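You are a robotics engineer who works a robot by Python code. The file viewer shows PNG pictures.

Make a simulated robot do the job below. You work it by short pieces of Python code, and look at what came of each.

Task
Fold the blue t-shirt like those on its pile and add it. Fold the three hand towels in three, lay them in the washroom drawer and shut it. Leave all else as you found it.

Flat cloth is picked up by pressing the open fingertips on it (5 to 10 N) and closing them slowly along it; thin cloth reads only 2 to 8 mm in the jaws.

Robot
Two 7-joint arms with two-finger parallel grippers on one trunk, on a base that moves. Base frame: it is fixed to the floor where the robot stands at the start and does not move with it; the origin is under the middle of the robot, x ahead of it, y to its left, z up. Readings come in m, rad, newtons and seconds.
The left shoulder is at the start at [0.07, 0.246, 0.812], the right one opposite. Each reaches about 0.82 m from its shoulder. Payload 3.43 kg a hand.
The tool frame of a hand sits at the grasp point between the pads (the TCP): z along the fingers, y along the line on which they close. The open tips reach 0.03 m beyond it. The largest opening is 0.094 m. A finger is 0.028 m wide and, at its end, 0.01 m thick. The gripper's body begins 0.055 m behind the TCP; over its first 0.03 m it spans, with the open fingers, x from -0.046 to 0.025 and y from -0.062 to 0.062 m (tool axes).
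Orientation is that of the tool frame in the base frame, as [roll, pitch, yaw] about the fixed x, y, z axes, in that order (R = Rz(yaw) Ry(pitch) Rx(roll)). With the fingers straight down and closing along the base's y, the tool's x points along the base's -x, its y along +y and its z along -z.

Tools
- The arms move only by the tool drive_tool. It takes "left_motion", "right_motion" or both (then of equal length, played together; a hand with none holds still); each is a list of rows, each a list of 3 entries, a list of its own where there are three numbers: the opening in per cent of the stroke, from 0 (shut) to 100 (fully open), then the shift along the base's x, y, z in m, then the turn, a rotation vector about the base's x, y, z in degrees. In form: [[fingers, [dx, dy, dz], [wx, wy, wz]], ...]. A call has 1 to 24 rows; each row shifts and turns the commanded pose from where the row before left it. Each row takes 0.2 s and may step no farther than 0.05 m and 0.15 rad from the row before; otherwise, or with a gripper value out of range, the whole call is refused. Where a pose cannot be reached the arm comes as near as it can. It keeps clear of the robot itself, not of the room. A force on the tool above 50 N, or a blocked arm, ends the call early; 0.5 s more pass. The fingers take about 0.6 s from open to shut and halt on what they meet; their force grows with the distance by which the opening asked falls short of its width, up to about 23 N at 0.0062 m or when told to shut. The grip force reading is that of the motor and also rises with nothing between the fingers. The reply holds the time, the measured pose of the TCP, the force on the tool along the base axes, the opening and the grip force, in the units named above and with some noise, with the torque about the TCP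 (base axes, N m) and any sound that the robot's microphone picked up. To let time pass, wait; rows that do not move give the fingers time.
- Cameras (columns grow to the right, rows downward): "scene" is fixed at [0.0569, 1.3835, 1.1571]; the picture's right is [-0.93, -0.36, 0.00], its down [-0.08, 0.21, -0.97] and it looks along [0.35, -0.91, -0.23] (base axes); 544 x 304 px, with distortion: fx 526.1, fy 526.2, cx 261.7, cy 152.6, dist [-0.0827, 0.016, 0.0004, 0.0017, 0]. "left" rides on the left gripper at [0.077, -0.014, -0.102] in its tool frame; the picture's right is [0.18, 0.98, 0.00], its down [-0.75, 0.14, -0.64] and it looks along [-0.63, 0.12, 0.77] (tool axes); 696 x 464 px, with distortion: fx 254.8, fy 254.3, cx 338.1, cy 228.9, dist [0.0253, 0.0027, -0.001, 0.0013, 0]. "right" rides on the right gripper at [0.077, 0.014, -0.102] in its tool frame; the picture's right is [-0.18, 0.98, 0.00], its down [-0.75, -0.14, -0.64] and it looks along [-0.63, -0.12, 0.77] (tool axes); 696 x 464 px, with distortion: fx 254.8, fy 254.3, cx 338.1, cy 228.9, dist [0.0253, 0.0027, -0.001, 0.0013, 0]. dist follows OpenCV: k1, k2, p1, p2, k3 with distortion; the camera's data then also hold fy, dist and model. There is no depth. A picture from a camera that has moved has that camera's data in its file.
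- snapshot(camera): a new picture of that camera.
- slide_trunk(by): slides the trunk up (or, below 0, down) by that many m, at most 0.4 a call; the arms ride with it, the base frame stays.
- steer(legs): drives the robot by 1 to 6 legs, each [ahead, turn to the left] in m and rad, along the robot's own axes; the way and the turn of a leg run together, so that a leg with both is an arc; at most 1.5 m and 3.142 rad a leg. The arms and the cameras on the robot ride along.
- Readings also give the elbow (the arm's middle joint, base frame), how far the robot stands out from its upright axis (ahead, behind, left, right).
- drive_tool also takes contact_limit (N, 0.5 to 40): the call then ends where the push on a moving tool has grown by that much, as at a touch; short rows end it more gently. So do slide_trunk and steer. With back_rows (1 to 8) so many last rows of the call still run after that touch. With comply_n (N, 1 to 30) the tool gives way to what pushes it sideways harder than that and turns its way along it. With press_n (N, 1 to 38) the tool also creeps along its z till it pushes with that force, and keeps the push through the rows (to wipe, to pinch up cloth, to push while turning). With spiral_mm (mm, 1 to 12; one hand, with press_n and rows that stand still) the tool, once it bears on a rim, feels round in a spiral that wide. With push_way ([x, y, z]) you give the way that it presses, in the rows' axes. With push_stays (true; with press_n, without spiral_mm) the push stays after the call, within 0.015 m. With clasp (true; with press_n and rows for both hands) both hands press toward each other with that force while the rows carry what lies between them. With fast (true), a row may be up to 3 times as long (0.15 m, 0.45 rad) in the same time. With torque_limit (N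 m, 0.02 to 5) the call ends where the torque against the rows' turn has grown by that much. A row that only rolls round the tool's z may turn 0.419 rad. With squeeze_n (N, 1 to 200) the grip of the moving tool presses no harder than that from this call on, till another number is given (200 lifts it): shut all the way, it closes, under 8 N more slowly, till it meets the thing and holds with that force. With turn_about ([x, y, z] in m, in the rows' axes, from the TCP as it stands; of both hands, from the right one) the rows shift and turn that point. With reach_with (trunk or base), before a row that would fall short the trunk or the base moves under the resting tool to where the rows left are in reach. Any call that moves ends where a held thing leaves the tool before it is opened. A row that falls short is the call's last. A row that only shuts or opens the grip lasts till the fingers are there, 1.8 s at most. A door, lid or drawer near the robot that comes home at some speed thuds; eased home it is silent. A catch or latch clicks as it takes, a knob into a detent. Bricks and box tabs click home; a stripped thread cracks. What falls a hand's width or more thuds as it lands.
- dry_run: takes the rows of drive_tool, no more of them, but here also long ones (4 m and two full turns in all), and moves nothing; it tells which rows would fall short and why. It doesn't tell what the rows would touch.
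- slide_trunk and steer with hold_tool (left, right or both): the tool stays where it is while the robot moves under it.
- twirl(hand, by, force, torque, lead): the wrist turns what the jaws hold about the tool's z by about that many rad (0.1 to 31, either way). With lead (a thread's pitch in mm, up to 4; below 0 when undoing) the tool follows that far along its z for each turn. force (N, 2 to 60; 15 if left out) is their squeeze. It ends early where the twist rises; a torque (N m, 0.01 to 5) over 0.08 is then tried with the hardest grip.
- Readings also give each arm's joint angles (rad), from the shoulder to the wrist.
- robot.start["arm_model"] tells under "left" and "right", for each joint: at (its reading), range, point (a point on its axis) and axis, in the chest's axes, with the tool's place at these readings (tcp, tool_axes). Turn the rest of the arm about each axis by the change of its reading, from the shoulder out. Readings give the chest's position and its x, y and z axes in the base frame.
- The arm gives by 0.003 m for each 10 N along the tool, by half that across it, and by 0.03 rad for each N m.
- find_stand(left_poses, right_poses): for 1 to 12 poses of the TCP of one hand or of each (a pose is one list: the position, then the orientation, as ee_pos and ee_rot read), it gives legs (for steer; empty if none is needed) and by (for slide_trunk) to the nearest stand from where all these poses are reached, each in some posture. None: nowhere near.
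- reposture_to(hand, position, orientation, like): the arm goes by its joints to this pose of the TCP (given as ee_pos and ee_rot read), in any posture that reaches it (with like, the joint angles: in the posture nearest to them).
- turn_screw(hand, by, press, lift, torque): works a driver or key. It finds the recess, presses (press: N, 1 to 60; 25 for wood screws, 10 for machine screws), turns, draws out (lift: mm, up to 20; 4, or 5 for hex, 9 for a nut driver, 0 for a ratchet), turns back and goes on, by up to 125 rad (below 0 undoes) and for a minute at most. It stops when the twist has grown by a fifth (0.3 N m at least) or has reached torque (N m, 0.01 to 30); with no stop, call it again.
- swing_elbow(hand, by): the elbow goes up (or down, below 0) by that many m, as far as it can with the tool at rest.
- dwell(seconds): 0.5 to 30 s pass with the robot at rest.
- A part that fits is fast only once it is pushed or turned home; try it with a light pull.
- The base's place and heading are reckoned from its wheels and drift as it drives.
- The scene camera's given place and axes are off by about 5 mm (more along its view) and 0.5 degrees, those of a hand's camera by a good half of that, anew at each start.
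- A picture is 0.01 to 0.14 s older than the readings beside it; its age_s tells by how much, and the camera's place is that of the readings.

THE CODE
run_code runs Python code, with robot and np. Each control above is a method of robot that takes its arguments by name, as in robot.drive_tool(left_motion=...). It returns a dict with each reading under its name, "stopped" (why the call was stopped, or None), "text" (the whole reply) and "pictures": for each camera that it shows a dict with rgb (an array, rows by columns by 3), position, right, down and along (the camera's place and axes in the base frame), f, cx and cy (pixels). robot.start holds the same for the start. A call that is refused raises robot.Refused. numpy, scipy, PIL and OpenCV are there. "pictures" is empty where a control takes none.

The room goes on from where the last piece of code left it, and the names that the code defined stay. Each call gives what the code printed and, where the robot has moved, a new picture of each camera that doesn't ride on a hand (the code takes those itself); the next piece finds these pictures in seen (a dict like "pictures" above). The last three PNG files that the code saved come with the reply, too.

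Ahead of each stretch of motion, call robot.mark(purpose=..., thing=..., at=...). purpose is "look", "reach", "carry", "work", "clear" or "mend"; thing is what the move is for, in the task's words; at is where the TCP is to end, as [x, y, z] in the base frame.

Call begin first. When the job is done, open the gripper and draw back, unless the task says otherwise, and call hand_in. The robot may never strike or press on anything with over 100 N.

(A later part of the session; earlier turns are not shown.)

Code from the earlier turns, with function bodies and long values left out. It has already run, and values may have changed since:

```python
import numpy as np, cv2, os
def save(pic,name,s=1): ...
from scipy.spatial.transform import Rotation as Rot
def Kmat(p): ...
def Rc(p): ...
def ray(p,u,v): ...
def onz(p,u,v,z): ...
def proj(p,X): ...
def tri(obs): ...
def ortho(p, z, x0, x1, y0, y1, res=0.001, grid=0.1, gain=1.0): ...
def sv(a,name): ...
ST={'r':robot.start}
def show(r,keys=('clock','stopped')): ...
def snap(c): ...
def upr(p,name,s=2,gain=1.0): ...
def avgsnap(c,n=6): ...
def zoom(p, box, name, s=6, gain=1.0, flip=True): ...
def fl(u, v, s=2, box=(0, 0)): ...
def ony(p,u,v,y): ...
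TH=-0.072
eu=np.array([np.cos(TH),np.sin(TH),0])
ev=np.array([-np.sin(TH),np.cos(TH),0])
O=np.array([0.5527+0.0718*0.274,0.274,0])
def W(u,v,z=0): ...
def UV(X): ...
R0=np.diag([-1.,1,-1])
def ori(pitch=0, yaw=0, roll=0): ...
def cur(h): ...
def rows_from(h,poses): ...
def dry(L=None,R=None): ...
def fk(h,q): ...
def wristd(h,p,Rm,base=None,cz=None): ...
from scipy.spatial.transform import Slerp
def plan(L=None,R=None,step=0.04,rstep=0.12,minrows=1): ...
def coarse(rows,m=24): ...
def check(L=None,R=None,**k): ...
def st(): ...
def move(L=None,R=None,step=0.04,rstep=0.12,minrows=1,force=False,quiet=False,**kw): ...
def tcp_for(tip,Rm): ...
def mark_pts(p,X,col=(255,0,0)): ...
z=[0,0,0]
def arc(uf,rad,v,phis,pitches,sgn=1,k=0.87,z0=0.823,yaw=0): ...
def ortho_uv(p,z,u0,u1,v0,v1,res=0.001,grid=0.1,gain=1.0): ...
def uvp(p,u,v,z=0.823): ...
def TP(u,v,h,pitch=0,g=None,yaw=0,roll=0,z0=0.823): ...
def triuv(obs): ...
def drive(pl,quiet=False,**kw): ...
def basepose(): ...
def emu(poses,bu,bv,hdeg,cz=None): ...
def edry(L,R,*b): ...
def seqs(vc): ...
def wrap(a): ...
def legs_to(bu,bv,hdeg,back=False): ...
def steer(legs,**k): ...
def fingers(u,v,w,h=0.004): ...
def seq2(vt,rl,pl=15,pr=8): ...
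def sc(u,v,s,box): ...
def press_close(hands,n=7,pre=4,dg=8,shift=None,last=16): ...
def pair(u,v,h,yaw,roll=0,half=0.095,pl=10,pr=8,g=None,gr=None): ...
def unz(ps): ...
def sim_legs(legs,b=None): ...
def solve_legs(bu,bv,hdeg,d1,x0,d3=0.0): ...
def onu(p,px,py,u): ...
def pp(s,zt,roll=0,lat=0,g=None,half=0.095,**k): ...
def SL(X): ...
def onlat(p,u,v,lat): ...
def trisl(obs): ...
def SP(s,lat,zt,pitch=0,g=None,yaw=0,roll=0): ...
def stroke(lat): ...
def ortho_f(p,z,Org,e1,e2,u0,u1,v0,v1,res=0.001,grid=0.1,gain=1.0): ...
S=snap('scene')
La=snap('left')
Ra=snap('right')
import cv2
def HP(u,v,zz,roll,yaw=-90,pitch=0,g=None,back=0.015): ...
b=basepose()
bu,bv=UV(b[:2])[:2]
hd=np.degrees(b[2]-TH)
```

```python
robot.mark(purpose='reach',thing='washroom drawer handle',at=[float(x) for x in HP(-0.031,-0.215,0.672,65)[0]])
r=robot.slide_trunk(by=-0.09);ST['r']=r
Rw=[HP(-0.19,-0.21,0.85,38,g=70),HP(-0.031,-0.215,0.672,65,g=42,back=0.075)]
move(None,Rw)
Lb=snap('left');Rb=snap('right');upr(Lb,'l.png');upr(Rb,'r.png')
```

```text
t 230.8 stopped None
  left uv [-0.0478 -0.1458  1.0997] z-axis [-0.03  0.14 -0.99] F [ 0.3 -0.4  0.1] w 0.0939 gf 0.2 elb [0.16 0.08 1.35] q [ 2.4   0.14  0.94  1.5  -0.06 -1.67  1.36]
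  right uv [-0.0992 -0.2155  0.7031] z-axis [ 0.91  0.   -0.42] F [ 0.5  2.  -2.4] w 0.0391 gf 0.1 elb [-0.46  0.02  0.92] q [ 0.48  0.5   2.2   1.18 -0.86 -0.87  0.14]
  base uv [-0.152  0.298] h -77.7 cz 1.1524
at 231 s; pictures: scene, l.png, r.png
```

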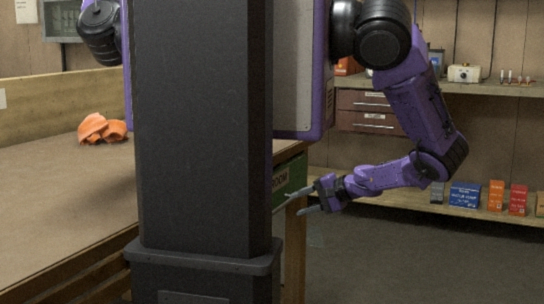

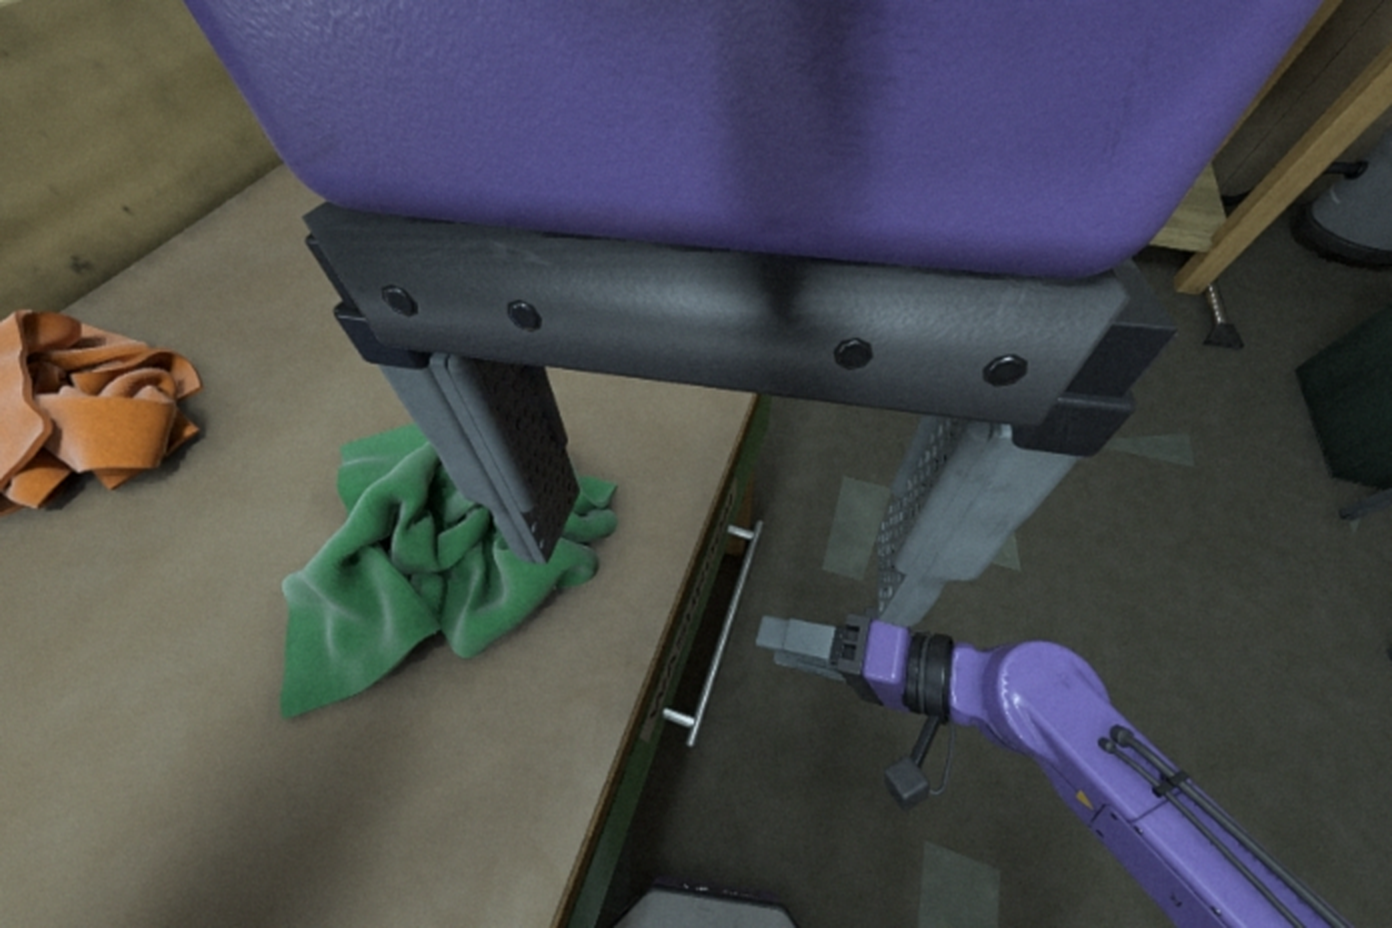

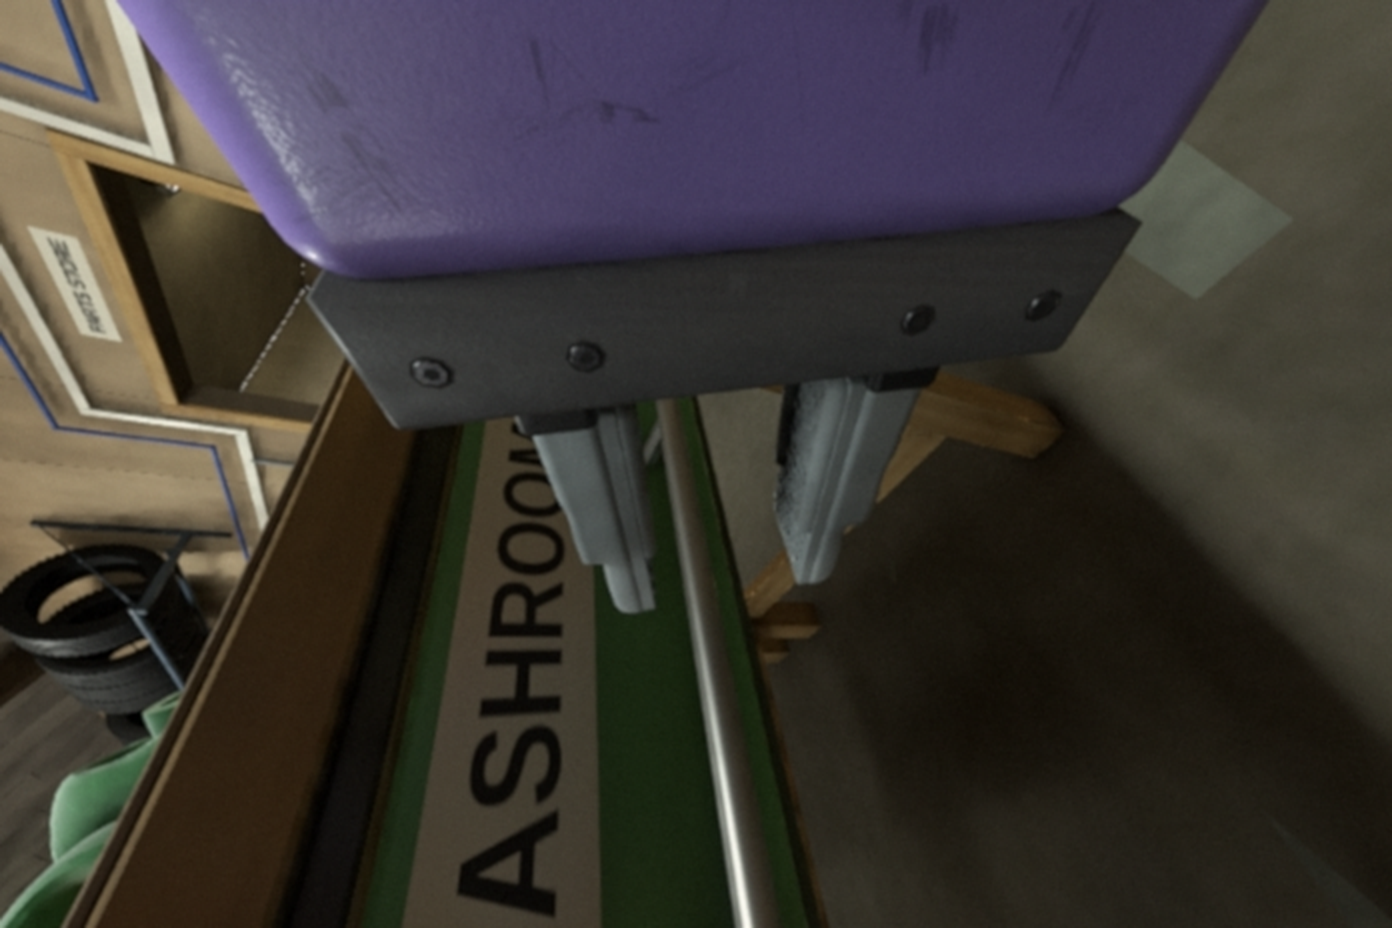

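```python
def uvd(d): return np.array([d@eu,d@ev,d[2]])
def plane(p,a,b):
    o=np.array(p['position']);d1=onz(p,*fl(*a),0.6)-o;d2=onz(p,*fl(*b),0.6)-o
    n=np.cross(d1,d2);return n/np.linalg.norm(n),o
n1,o1=plane(Rb,(668,400),(756,927));n2,o2=plane(Lb,(760,521),(691,744))
for vv in (-0.13,-0.215,-0.32):
    X=np.linalg.solve(np.array([n1,n2,ev]),[n1@o1,n2@o2,ev@O+vv]);print(UV(X).round(4))
print(triuv([(Lb,*fl(665,715)),(Ra,*fl(394,805))]),triuv([(Lb,*fl(729,530)),(Ra,*fl(447,604))]))
```

```text
[-0.0293 -0.13    0.6741]
[-0.0283 -0.215   0.6725]
[-0.0269 -0.32    0.6706]
(array([ 0.0024, -0.1234,  0.6733]), [0.0001, 0.0001]) (array([ 0.004 , -0.3259,  0.6726]), [0.0004, 0.0004])
at 231 s; pictures: none, as the robot has not moved
```

```python
move(None,[HP(-0.029,-0.215,0.673,65,g=33,back=0.015)],step=0.02,quiet=True)
drive({'right':[[0,z,z]]})
robot.mark(purpose='work',thing='washroom drawer',at=[float(x) for x in cur('right')[0]-0.33*eu])
d=[float(x) for x in -eu*0.01]
r=drive({'right':[[0,d,z]]*3},contact_limit=18)
if not r['stopped']:
    r=drive({'right':[[0,[float(x) for x in -eu*s],z] for s in (0.015,0.025,0.03,0.03,0.03,0.025,0.015)]},comply_n=8)
Lb=snap('left');Rb=snap('right');upr(Lb,'l.png',gain=1.3)
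```

```text
t 232.9 stopped None
  left uv [-0.0472 -0.1458  1.0997] z-axis [-0.03  0.14 -0.99] F [ 0.2 -0.4  0.2] w 0.0939 gf 0.0 elb [0.16 0.08 1.35] q [ 2.4   0.14  0.94  1.5  -0.06 -1.67  1.36]
  right uv [-0.0413 -0.2153  0.6812] z-axis [ 0.9  -0.   -0.43] F [1.  2.7 1.3] w 0.0125 gf 23.1 elb [-0.41  0.01  0.92] q [ 0.55  0.31  2.14  0.98 -0.87 -0.83  0.07]
  base uv [-0.152  0.298] h -77.7 cz 1.1524
t 234.6 stopped None
  left uv [-0.0473 -0.146   1.0996] z-axis [-0.03  0.14 -0.99] F [ 0.7 -0.5  0.2] w 0.0939 gf 0.1 elb [0.16 0.08 1.35] q [ 2.4   0.14  0.94  1.5  -0.06 -1.67  1.36]
  right uv [-0.0701 -0.2155  0.6812] z-axis [ 0.9  -0.   -0.43] F [ 3.6  1.6 -0.5] w 0.0129 gf 22.7 elb [-0.43  0.01  0.92] q [ 0.51  0.38  2.18  1.04 -0.86 -0.86  0.08]
  base uv [-0.152  0.298] h -77.7 cz 1.1517
t 236.5 stopped None
  left uv [-0.0473 -0.1462  1.0995] z-axis [-0.03  0.14 -0.99] F [ 0.  -0.3 -0.1] w 0.0939 gf 0.2 elb [0.16 0.08 1.35] q [ 2.4   0.14  0.94  1.5  -0.06 -1.67  1.36]
  right uv [-0.2402 -0.2162  0.6812] z-axis [ 0.91 -0.   -0.42] F [ 4.  -1.4 -1.7] w 0.0129 gf 22.8 elb [-0.53  0.04  0.94] q [ 0.38  0.73  2.26  1.16 -0.55 -1.08 -0.06]
  base uv [-0.152  0.298] h -77.7 cz 1.1517
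at 236 s; pictures: scene, l.png
```

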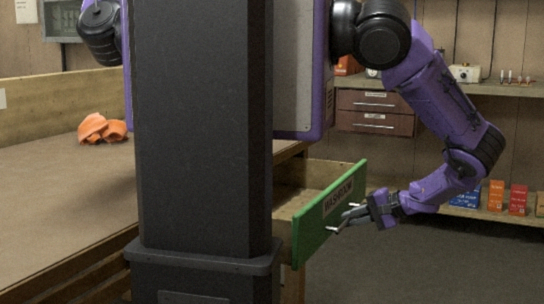

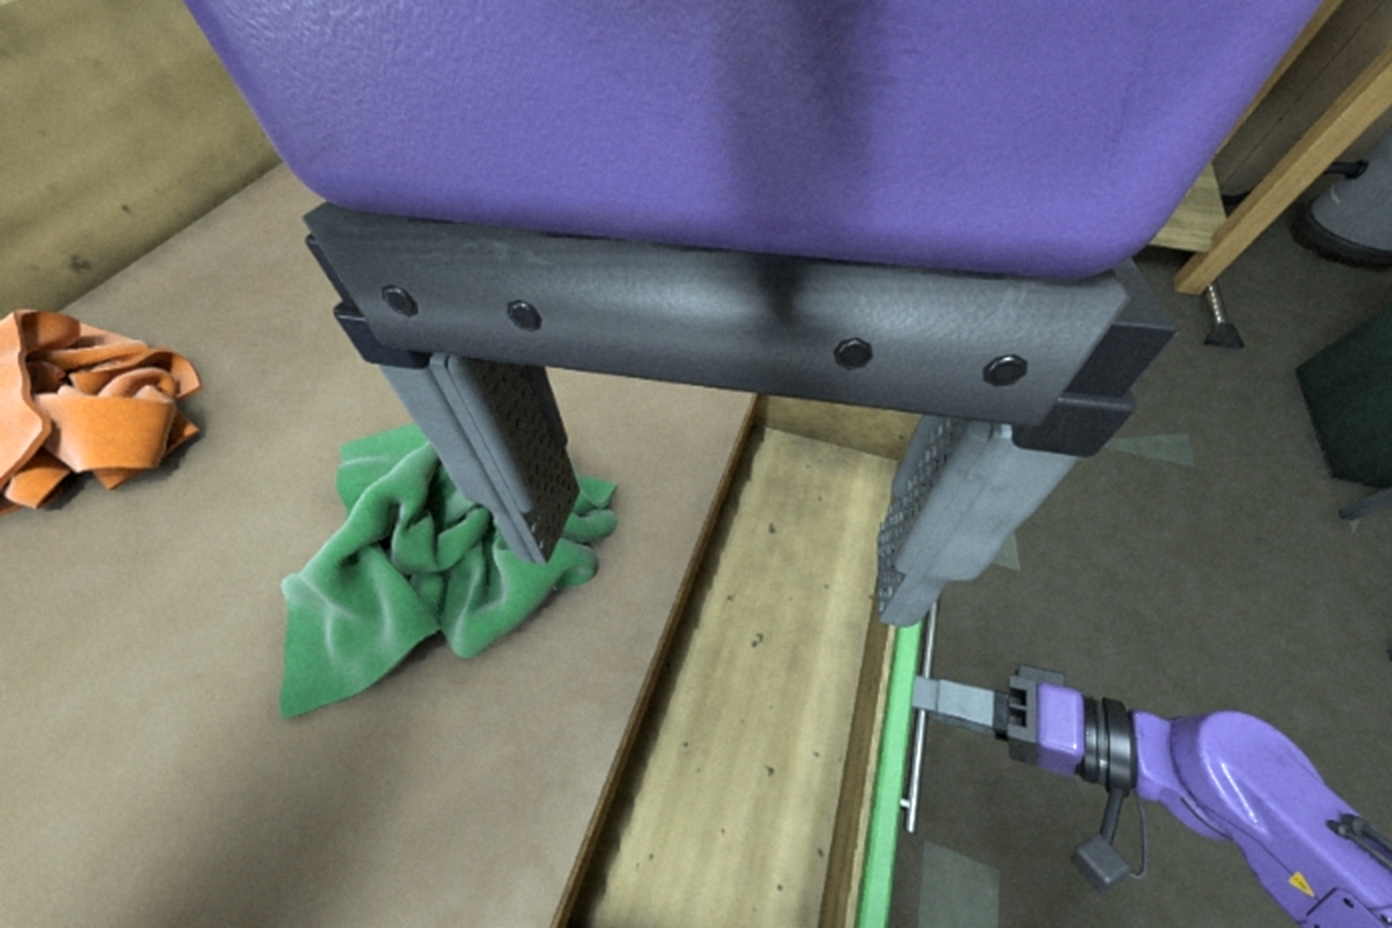

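```python
print(check(None,[(cur('right')[0]-0.22*eu,None,0)]))
r=drive({'right':[[0,[float(x) for x in -eu*0.02],z]]*10},contact_limit=8)
Lb=snap('left');Rb=snap('right');upr(Lb,'l.png',gain=1.1);upr(Rb,'r.png')
```

```text
every row is in reach
NOTE ["stopped in row 9 (right hand): the force on the tool changed by as much as was asked; the commanded pose now lies on the row's line, as far along as the tool got"]
t 244.0 stopped stopped in row 9 (right hand): the force on the tool changed by as much as was asked; the commanded pose now lies on the row's line, as far along as the tool got
  left uv [-0.0479 -0.1465  1.0994] z-axis [-0.03  0.14 -0.99] F [ 0.2 -0.4 -0.1] w 0.0939 gf 0.0 elb [0.16 0.08 1.35] q [ 2.4   0.14  0.94  1.5  -0.06 -1.67  1.36]
  right uv [-0.4015 -0.2169  0.6812] z-axis [ 0.91 -0.   -0.42] F [ 2.3 -1.1 -2.3] w 0.0129 gf 23.0 elb [-0.57  0.04  0.98] q [ 0.44  0.92  2.13  0.89 -0.12 -1.46 -0.21]
  base uv [-0.152  0.298] h -77.8 cz 1.1521
at 244 s; pictures: scene, l.png, r.png
```

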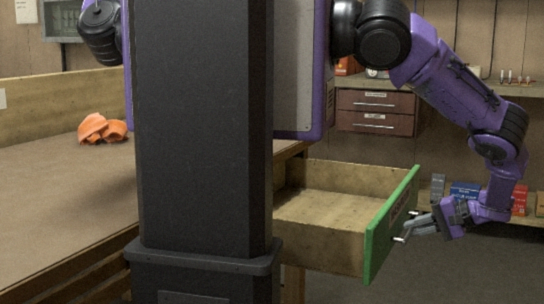

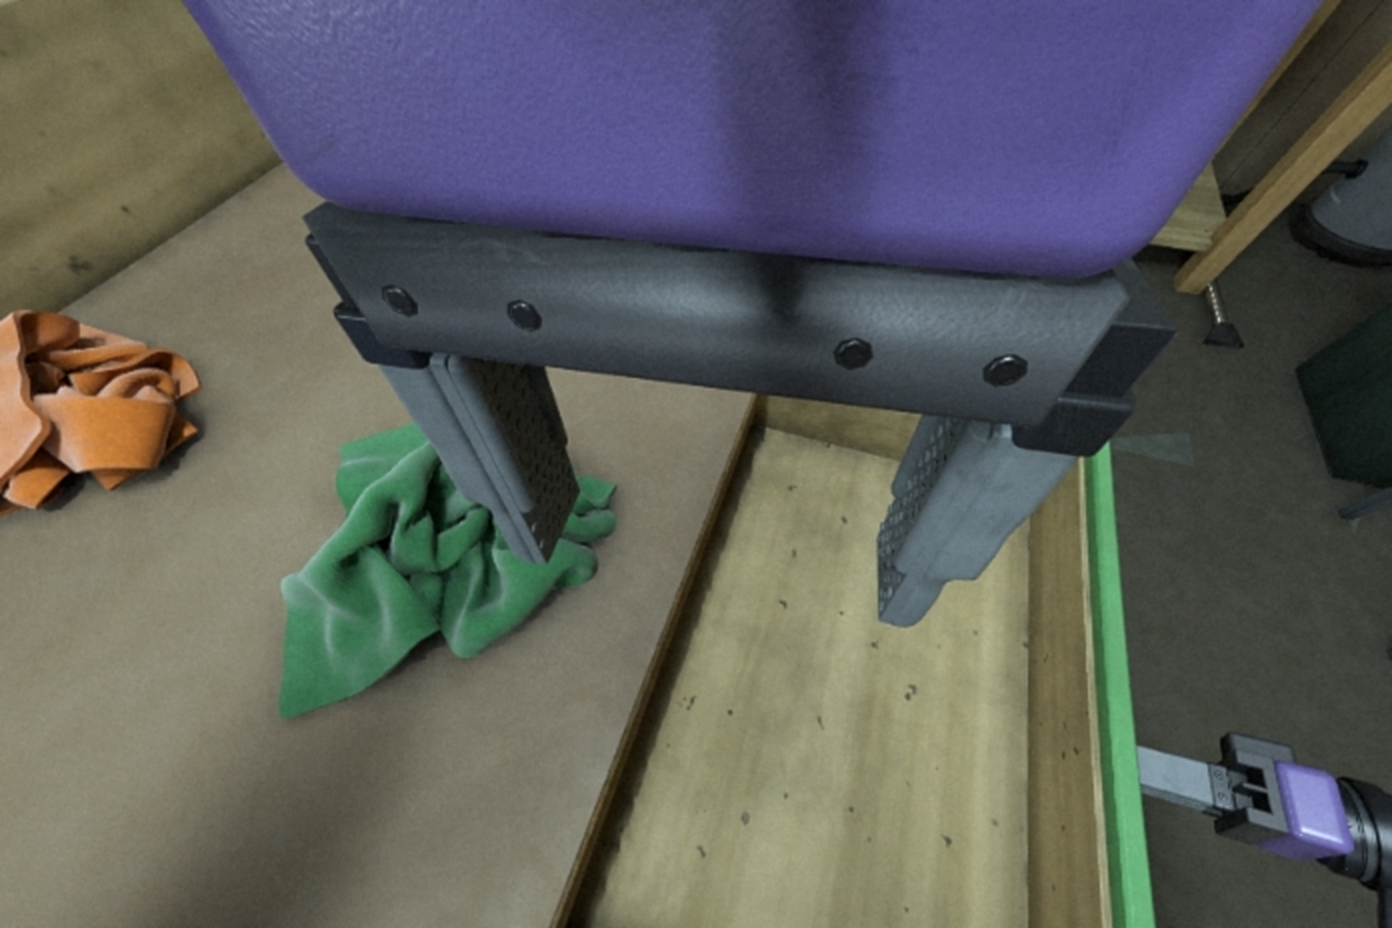

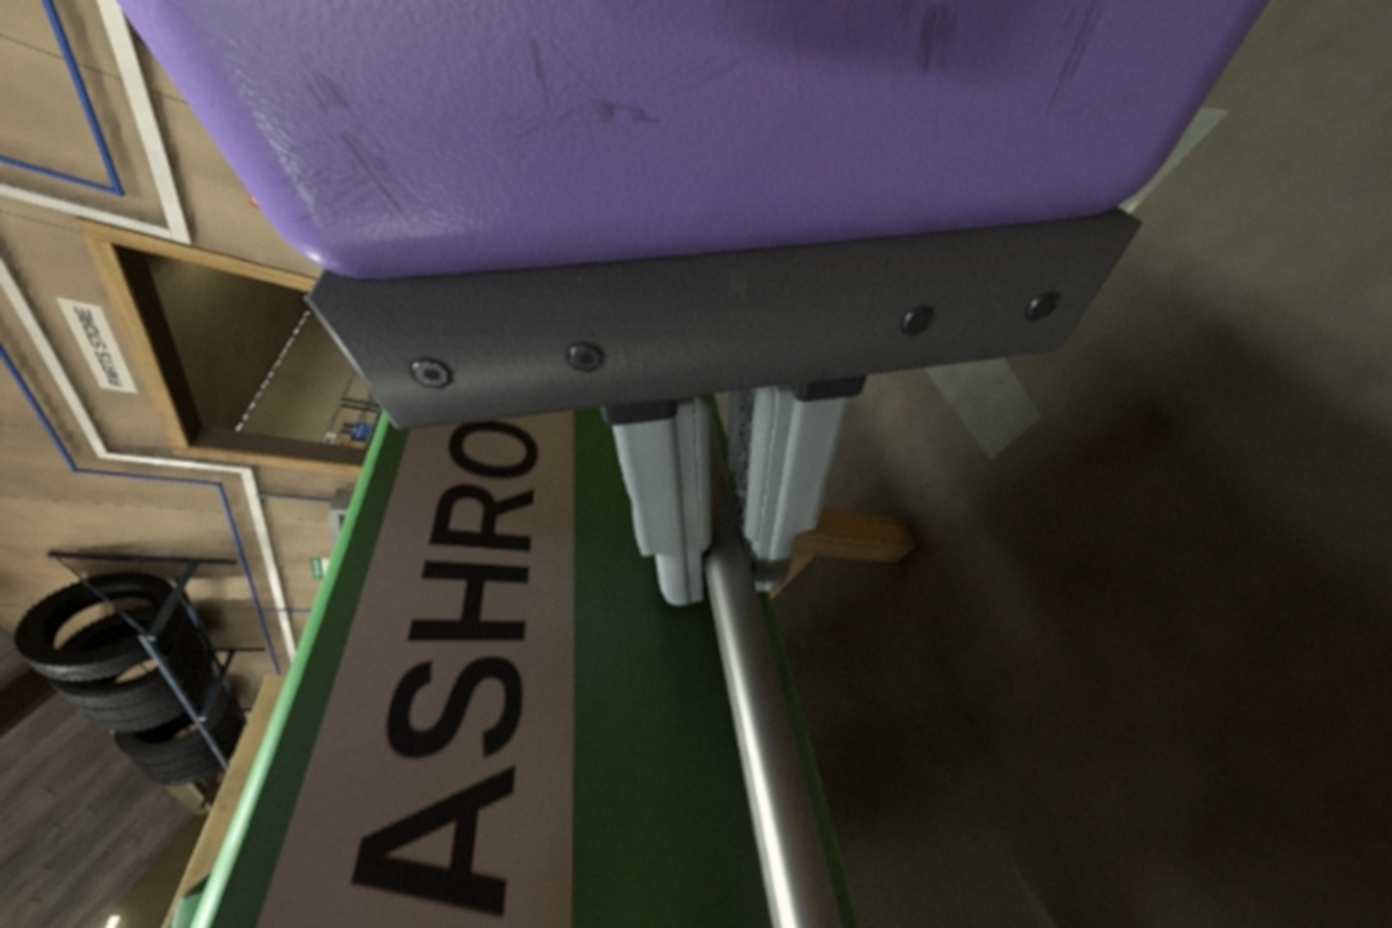

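```python
S=avgsnap('scene',6)
zoom(S,(260,130,440,300),'s.png',s=7,gain=1.3,flip=False)
print(triuv([(Lb,*fl(910,692)),(Lb,*fl(910,692))]) if False else '')
# knots seen at two drawer positions give floor depth: shift 0.1613 along -u
for zf in (0.62,0.63,0.64,0.65,0.66):
    print(zf,uvp(Lb,757,640,zf),uvp(Lb,910,692,zf),' far wall',uvp(Lb,766,428,zf),uvp(Lb,895,461,zf),' front',uvp(Lb,1029,540,zf),uvp(Lb,1028,925,zf))
for zt in (0.75,0.76,0.77): print(zt,uvp(Lb,1080,470,zt),uvp(Lb,1103,925,zt),uvp(Lb,1110,450,zt),uvp(Lb,1153,925,zt))
print('edge',uvp(Lb,755,395,0.819),uvp(Lb,552,925,0.819))
```

```text
0.62 [-0.061 -0.231] [-0.229 -0.231]  far wall [ 0.01  -0.519] [-0.172 -0.519]  front [-0.343 -0.453] [-0.344 -0.08 ]
0.63 [-0.061 -0.228] [-0.226 -0.229]  far wall [ 0.009 -0.512] [-0.171 -0.512]  front [-0.339 -0.447] [-0.34 -0.08]
0.64 [-0.061 -0.226] [-0.223 -0.227]  far wall [ 0.007 -0.504] [-0.169 -0.504]  front [-0.334 -0.441] [-0.335 -0.08 ]
0.65 [-0.061 -0.223] [-0.221 -0.224]  far wall [ 0.006 -0.497] [-0.167 -0.497]  front [-0.33  -0.435] [-0.33  -0.081]
0.66 [-0.061 -0.221] [-0.218 -0.222]  far wall [ 0.004 -0.49 ] [-0.165 -0.49 ]  front [-0.325 -0.428] [-0.326 -0.081]
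0.75 [-0.331 -0.471] [-0.33  -0.099] [-0.36  -0.507] [-0.36 -0.11]
0.76 [-0.325 -0.463] [-0.324 -0.099] [-0.354 -0.498] [-0.354 -0.11 ]
0.77 [-0.32  -0.455] [-0.319 -0.098] [-0.348 -0.489] [-0.347 -0.109]
edge [ 0.004 -0.41 ] [0.003 0.007]
at 244 s; pictures: s.png
```

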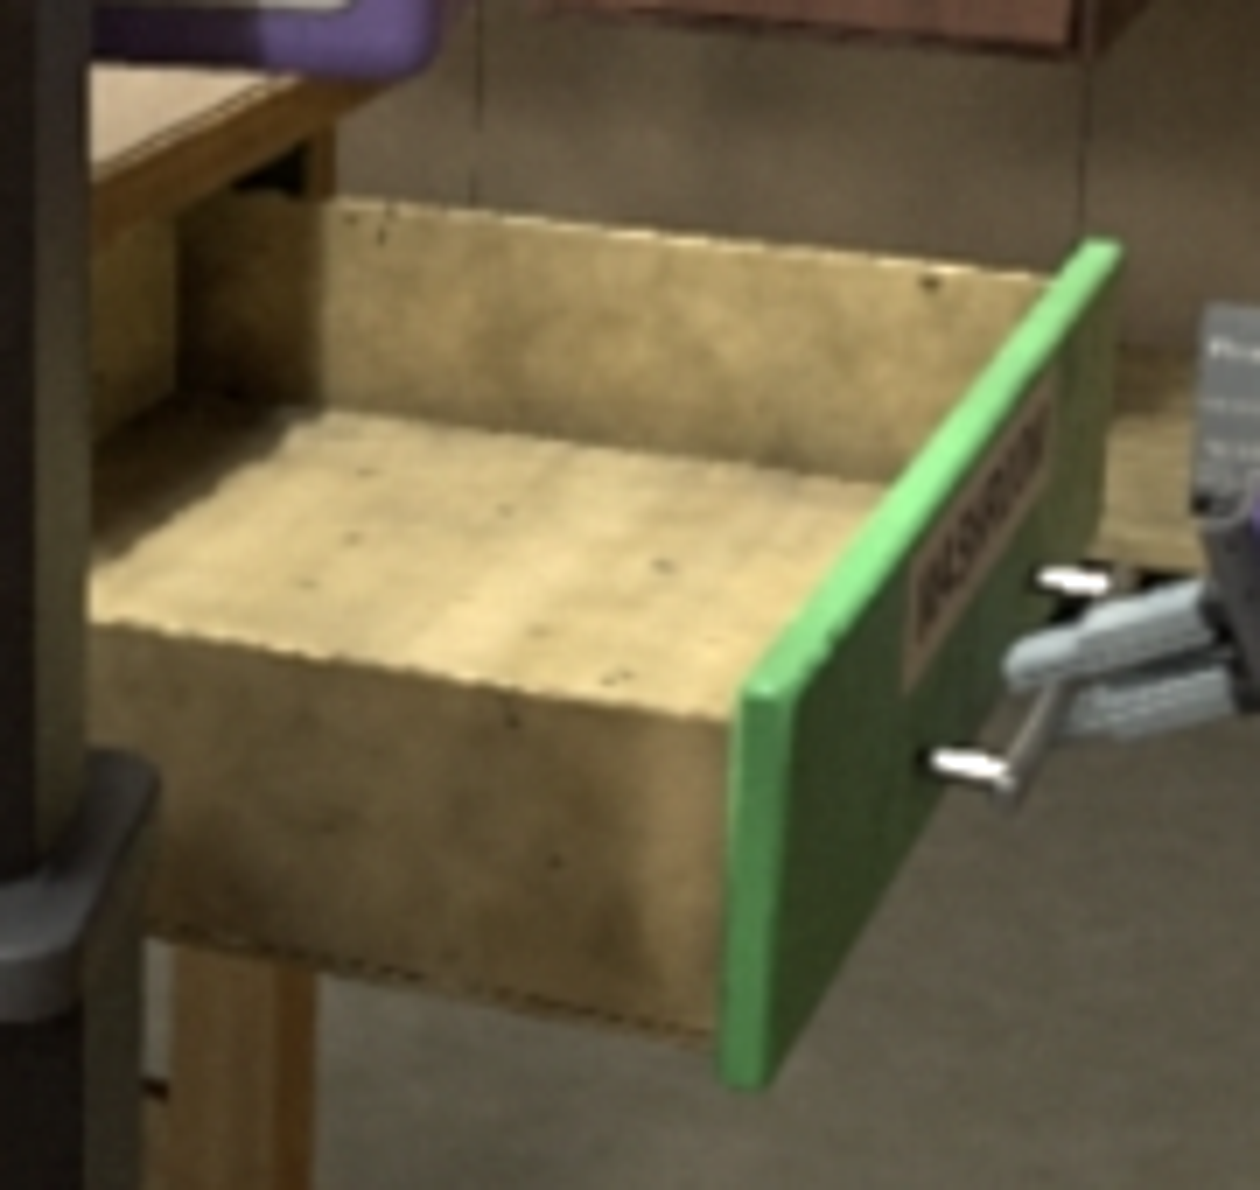

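```python
Lc=avgsnap('left',6)
zoom(Lc,(125,195,325,375),'g.png',s=6,gain=1.4)
zoom(Ra,(0,280,150,450),'g2.png',s=7,gain=1.2)
zoom(La,(25,175,150,290),'o.png',s=8,gain=1.1)
```

```text
at 244 s; pictures: g.png, g2.png, o.png
```

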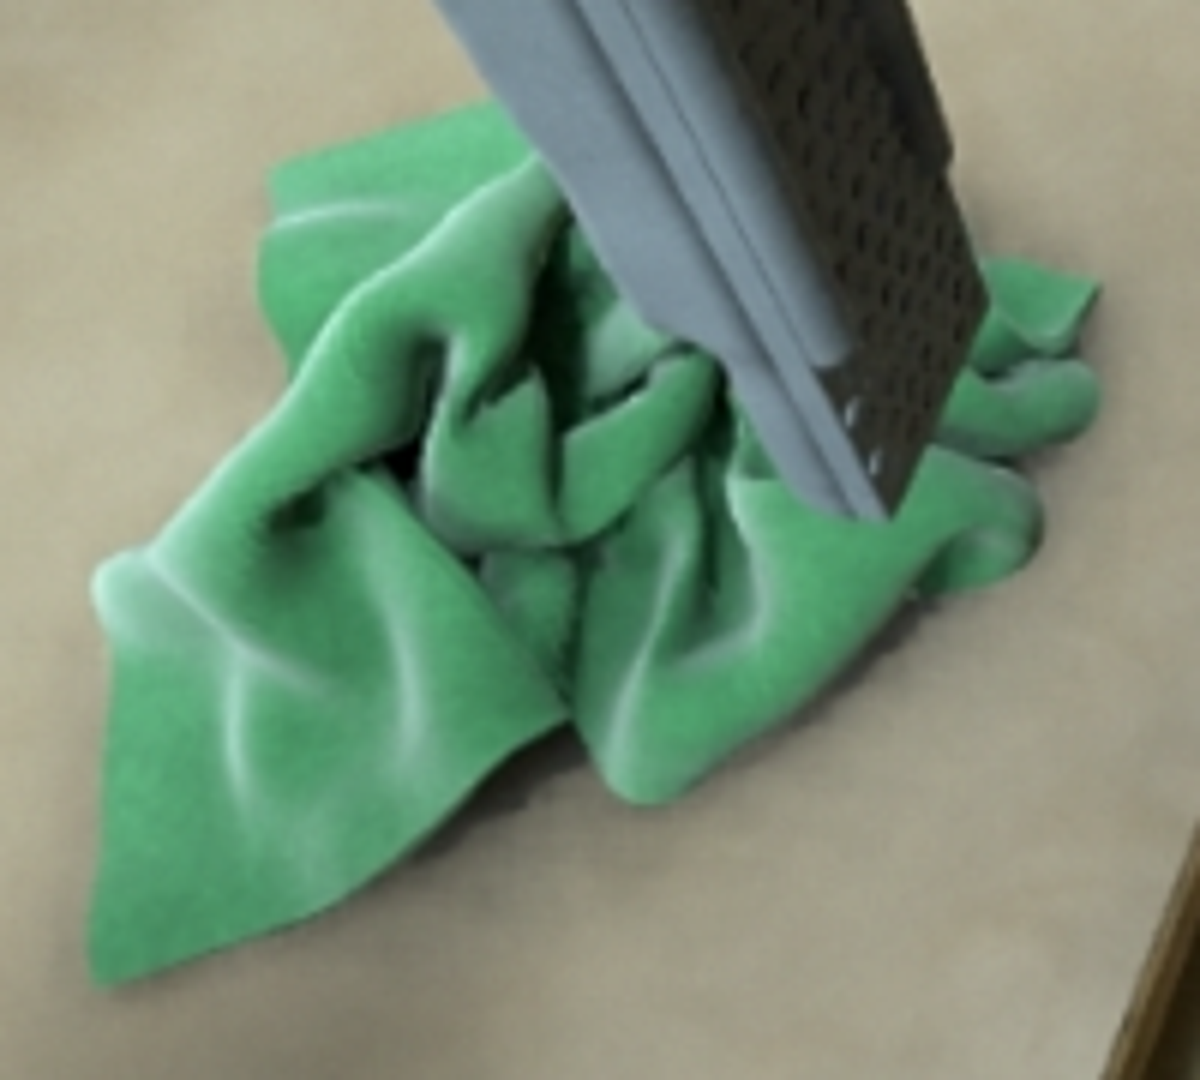

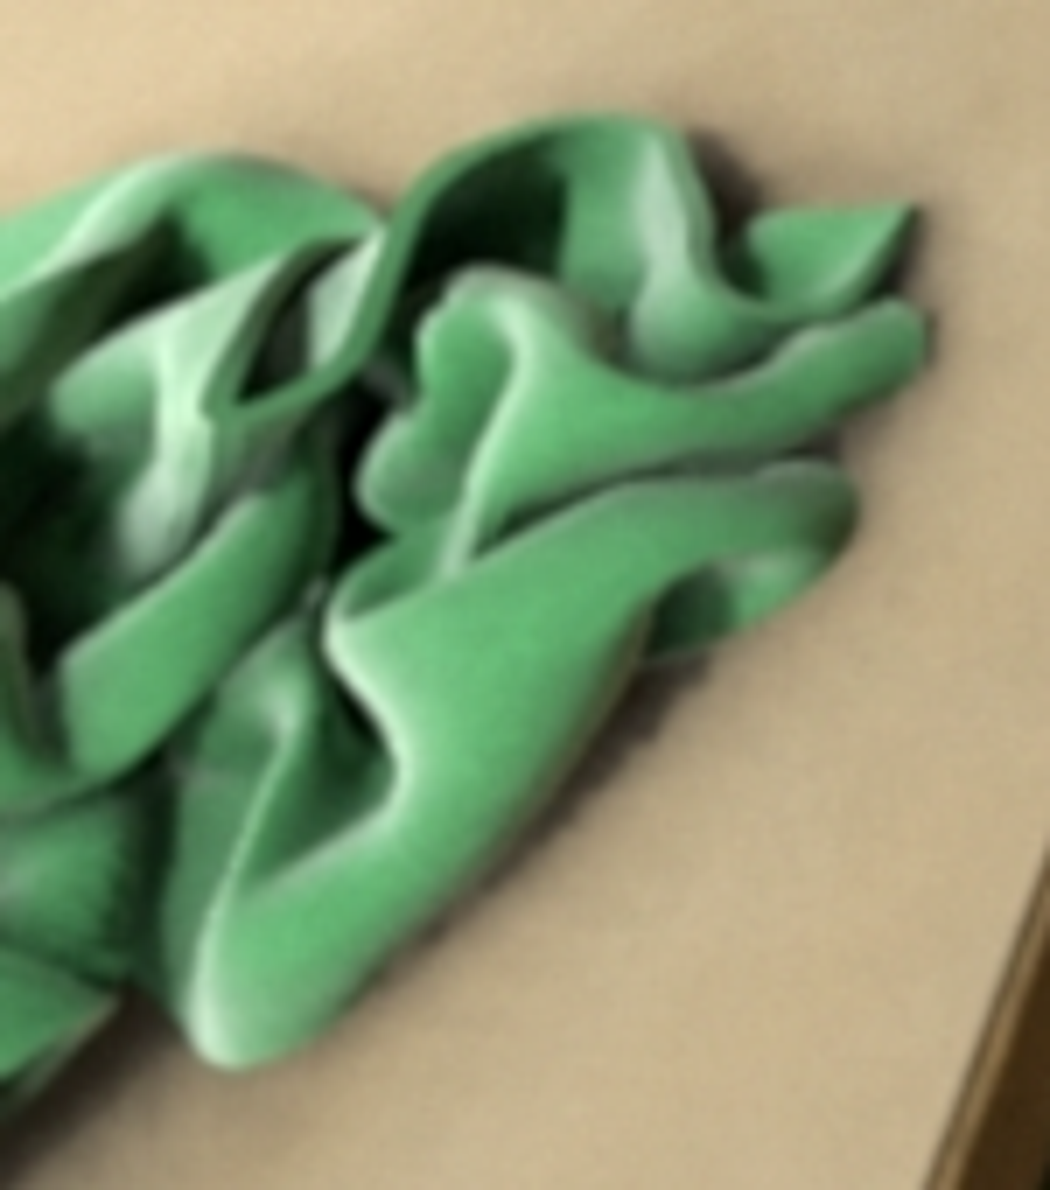

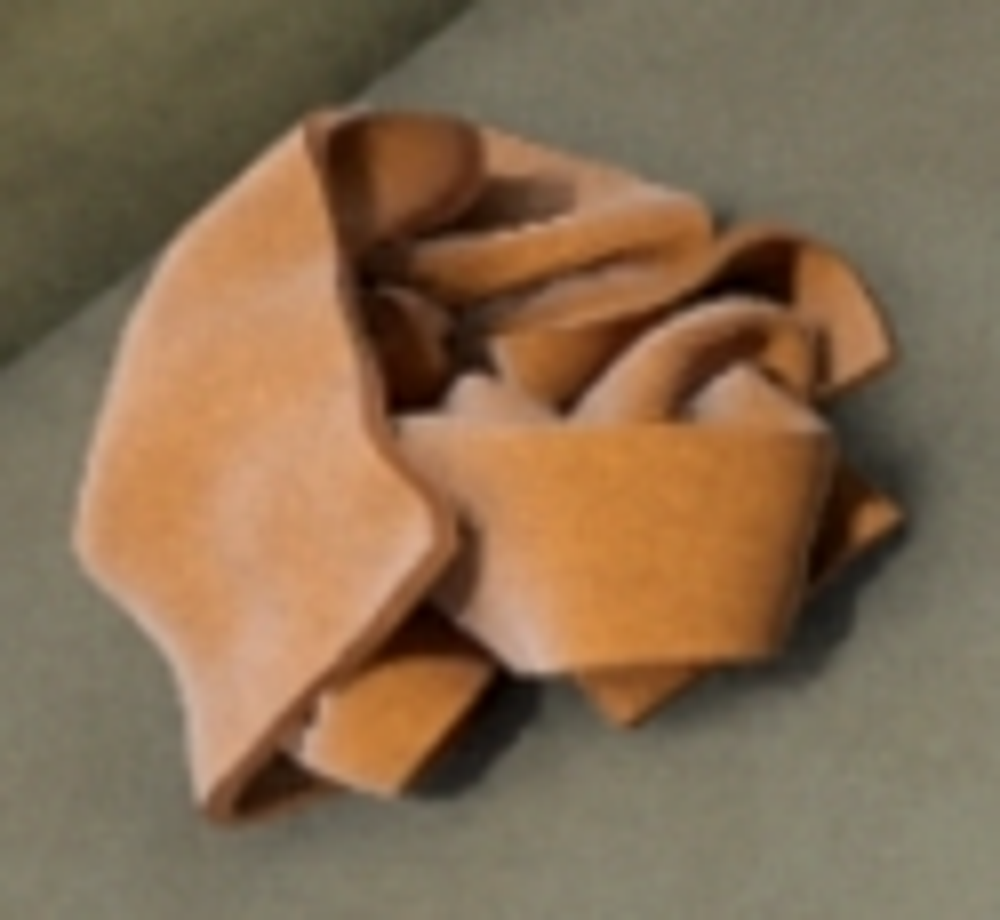

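```python
def zp(p,x,y,box,s,zz=0.823): return UV(onz(p,*fl(x,y,s,box),zz))[:2].round(3)
bx=(125,195)
for nm,pt in [('A',(95,985)),('A->B',(112,650)),('A->D',(320,910)),('B',(270,170)),('B->A',(275,230)),('B->A2',(262,290)),('B->A3',(295,370)),('B->C',(490,100))]: print(nm,zp(Lc,*pt,bx,6))
b=basepose();bu,bv=UV(b[:2])[:2]
for hd in (-45,-35,-25):
  for pit in (10,20):
    Lw=[TP(0.19,-0.06,0.2,0,50,yaw=hd+30),TP(0.225,-0.06,0.0,0,50,yaw=28)]
    Rw=[TP(0.30,-0.20,0.2,pit,50,yaw=hd+30),TP(0.315,-0.2,0.0,pit,50,yaw=28,roll=-pit)]
    print(hd,pit,edry(Lw,Rw,bu,bv,hd)[:300])
print(robot.start['arm_model']['left'])
```

```text
A [ 0.231 -0.031]
A->B [ 0.285 -0.094]
A->D [ 0.193 -0.059]
B [ 0.351 -0.229]
B->A [ 0.334 -0.212]
B->A2 [ 0.324 -0.193]
B->A3 [ 0.296 -0.174]
B->C [ 0.304 -0.273]
-45 10 every row is in reach
-45 20 every row is in reach
-35 10 every row is in reach
-35 20 every row is in reach
-25 10 every row is in reach
-25 20 every row is in reach
{'at': [2.72725, 0.04102, 0.11729, 1.17007, 0.52674, -1.90084, 0.70267], 'range': [[-1.15192, 2.96706], [-0.40143, 2.56563], [-2.56563, 2.56563], [0.03491, 2.51327], [-2.86234, 2.86234], [-2.86234, 2.86234], [-3.00197, 3.00197]], 'point': [[0.0699, 0.1771, 0.0001], [0.0699, 0.2463, 0.0001], [0.1048, 0.2498, 0.0795], [0.2134, 0.2547, 0.2532], [0.3204, 0.2473, 0.282], [0.5468, 0.2265, 0.2804], [0.5469, 0.2265, 0.2254]], 'axis': [[0.0, -1.0, 0.0], [-0.9154, 0.0, 0.4025], [-0.4021, -0.0409, -0.9147], [0.0907, 0.9923, -0.0843], [-0.9958, 0.0916, 0.0071], [-0.5595, -0.6607, 0.5004], [0.0, 0.0003, 1.0]], 'slides': [False, False, False, False, False, False, False], 'tcp': [0.5469, 0.2264, 0.0904], 'tool_axes': [[-1.0, -0.0002, 0.0], [-0.0002, 1.0, -0.0003], [0.0, -0.0003, -1.0]]}
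at 244 s; pictures: scene
```

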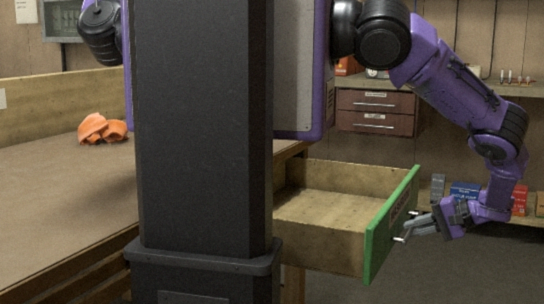

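```python
A=np.array([0.231,-0.031]);B=np.array([0.351,-0.229])
e=np.array([np.cos(np.radians(-47)),np.sin(np.radians(-47))]);n=np.array([np.cos(np.radians(-137)),np.sin(np.radians(-137))])
pA=A+0.033*e+0.012*n;pB=B-0.033*e+0.012*n;print(pA,pB,np.linalg.norm(pA-pB))
for hd in (-35,-25,-15):
  for pit in (0,15):
    Lw=[TP(0.24,-0.02,0.2,0,50,yaw=hd+20),TP(*pA,0.0,pit,50,yaw=43)]
    Rw=[TP(0.31,-0.23,0.2,pit,50,yaw=hd+20),TP(*pB,0.0,pit,50,yaw=43)]
    print(hd,pit,edry(Lw,Rw,bu,bv,hd)[:400])
```

```text
[ 0.2447297  -0.06331865] [ 0.31971781 -0.21304931] 0.16745890729098703
-35 0 every row is in reach
-35 15 every row is in reach
-25 0 every row is in reach
-25 15 left hand would fall short: row 2 (row 2: the arm would meet the robot's body; short by 0.059 m and 0.244 rad; no clear posture reaches the last pose from here; it does with the base 0.1 m ahead and 0.0 to the left; it does with the tool turned by [-0.489, 0.122, -0.14] rad about the base axes)
-15 0 left hand would fall short: row 1, 2 (row 1: joint 2 at its end; short by 0.012 m and 0.017 rad; no clear posture reaches the last pose from here; it does with the tool turned by [-0.471, 0.209, 0.0] rad about the base axes)
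-15 15 left hand would fall short: row 1, 2 (row 1: joint 2 at its end; short by 0.012 m and 0.017 rad; no clear posture reaches the last pose from here)
at 244 s; pictures: scene
```

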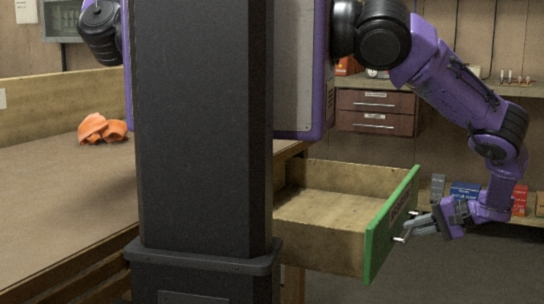

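```python
hd=-35
Lh=emu([TP(0.225,0.0,0.21,0,50,yaw=hd+15)],bu,bv,hd)[0];Rh=emu([TP(0.32,-0.235,0.21,0,50,yaw=hd+25)],bu,bv,hd)[0]
print(UV(Lh[0]),UV(Rh[0]))
p,Rm=cur('right');pl_,Rl=cur('left')
robot.mark(purpose='clear',thing='washroom drawer handle',at=[float(x) for x in p-0.05*Rm[:,2]])
drive({'right':[[20,z,z],[34,z,z]]},quiet=True)
Rw=[(p-0.05*Rm[:,2],Rm,45),HP(-0.43,-0.235,0.86,40,g=50,back=0),HP(-0.32,-0.30,0.99,15,yaw=-75,g=50,back=0),Rh]
Lw=[(pl_,Rl,100),(pl_,Rl,90),((pl_+Lh[0])/2,None,70),Lh]
Lw[2]=(Lw[2][0],Slerp([0,1],Rot.from_matrix(np.array([Rl,Lh[1]])))(0.5).as_matrix(),70)
print(check(Lw,Rw))
move(Lw,Rw)
```

```text
[-0.07872916 -0.17730259  1.063     ] [-0.16837384 -0.41439715  1.063     ]
right hand would fall short: row 15 (row 15: the arm is stretched; short by 0.012 m and 0.017 rad; no clear posture reaches the last pose from here; it does with the base 0.1 m ahead and 0.0 to the left; it does with the tool turned by [-0.436, -0.279, 0.0] rad about the base axes; with reach_with the robot looks for a place from which the rows are in reach)
Traceback (most recent call last):
  File "code86", line 11, in <module>
    move(Lw,Rw)
    ~~~~^^^^^^^
  File "code11", line 64, in move
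    if not t.startswith('every row is in reach'): raise RuntimeError(t)
                                                  ^^^^^^^^^^^^^^^^^^^^^
RuntimeError: right hand would fall short: row 15 (row 15: the arm is stretched; short by 0.012 m and 0.017 rad; no clear posture reaches the last pose from here; it does with the base 0.1 m ahead and 0.0 to the left; it does with the tool turned by [-0.436, -0.279, 0.0] rad about the base axes; with reach_with the robot looks for a place from which the rows are in reach)
at 245 s; pictures: scene
```

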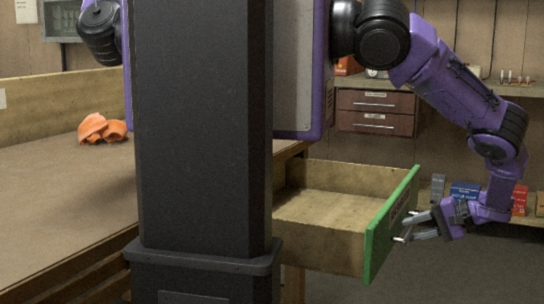

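```python
Rh=emu([TP(0.325,-0.235,0.20,14,50,yaw=hd+22)],bu,bv,hd)[0]
Rw[-1]=Rh
move(Lw,Rw)
robot.mark(purpose='reach',thing='green hand towel',at=[float(x) for x in W(*pA,0.853)])
steer([[0,float(np.radians(hd)+TH-basepose()[2])]])
Lb=avgsnap('left',3);Rb=avgsnap('right',3);upr(Lb,'l.png',gain=1.1);upr(Rb,'r.png')
```

```text
t 249.3 stopped None
  left uv [-0.0788 -0.1774  1.0633] z-axis [-0. -0. -1.] F [ 0.3 -0.5 -0.6] w 0.0471 gf 0.1 elb [0.12 0.07 1.35] q [ 2.41 -0.02  0.84  1.46 -0.15 -1.41  1.59]
  right uv [-0.1683 -0.4122  1.0519] z-axis [ 0.13 -0.2  -0.97] F [ 0.8  0.2 -0.1] w 0.046 gf 0.1 elb [-0.38 -0.11  1.15] q [ 1.51  0.32  2.02  0.89 -1.27 -1.98  0.77]
  base uv [-0.152  0.298] h -77.7 cz 1.1523
t 251.9 stopped None
  left uv [ 0.2235 -0.0017  1.0627] z-axis [-0. -0. -1.] F [ 0.4 -0.3 -0.7] w 0.0471 gf 0.2 elb [0.2  0.32 1.35] q [ 2.41 -0.02  0.84  1.46 -0.15 -1.4   1.59]
  right uv [ 0.3169 -0.2358  1.0517] z-axis [ 0.24 -0.05 -0.97] F [ 0.5  0.9 -0.7] w 0.046 gf 0.1 elb [-0.05 -0.16  1.15] q [ 1.52  0.33  2.02  0.88 -1.27 -1.98  0.76]
  base uv [-0.156  0.299] h -35.4 cz 1.1523
at 252 s; pictures: scene, l.png, r.png
```

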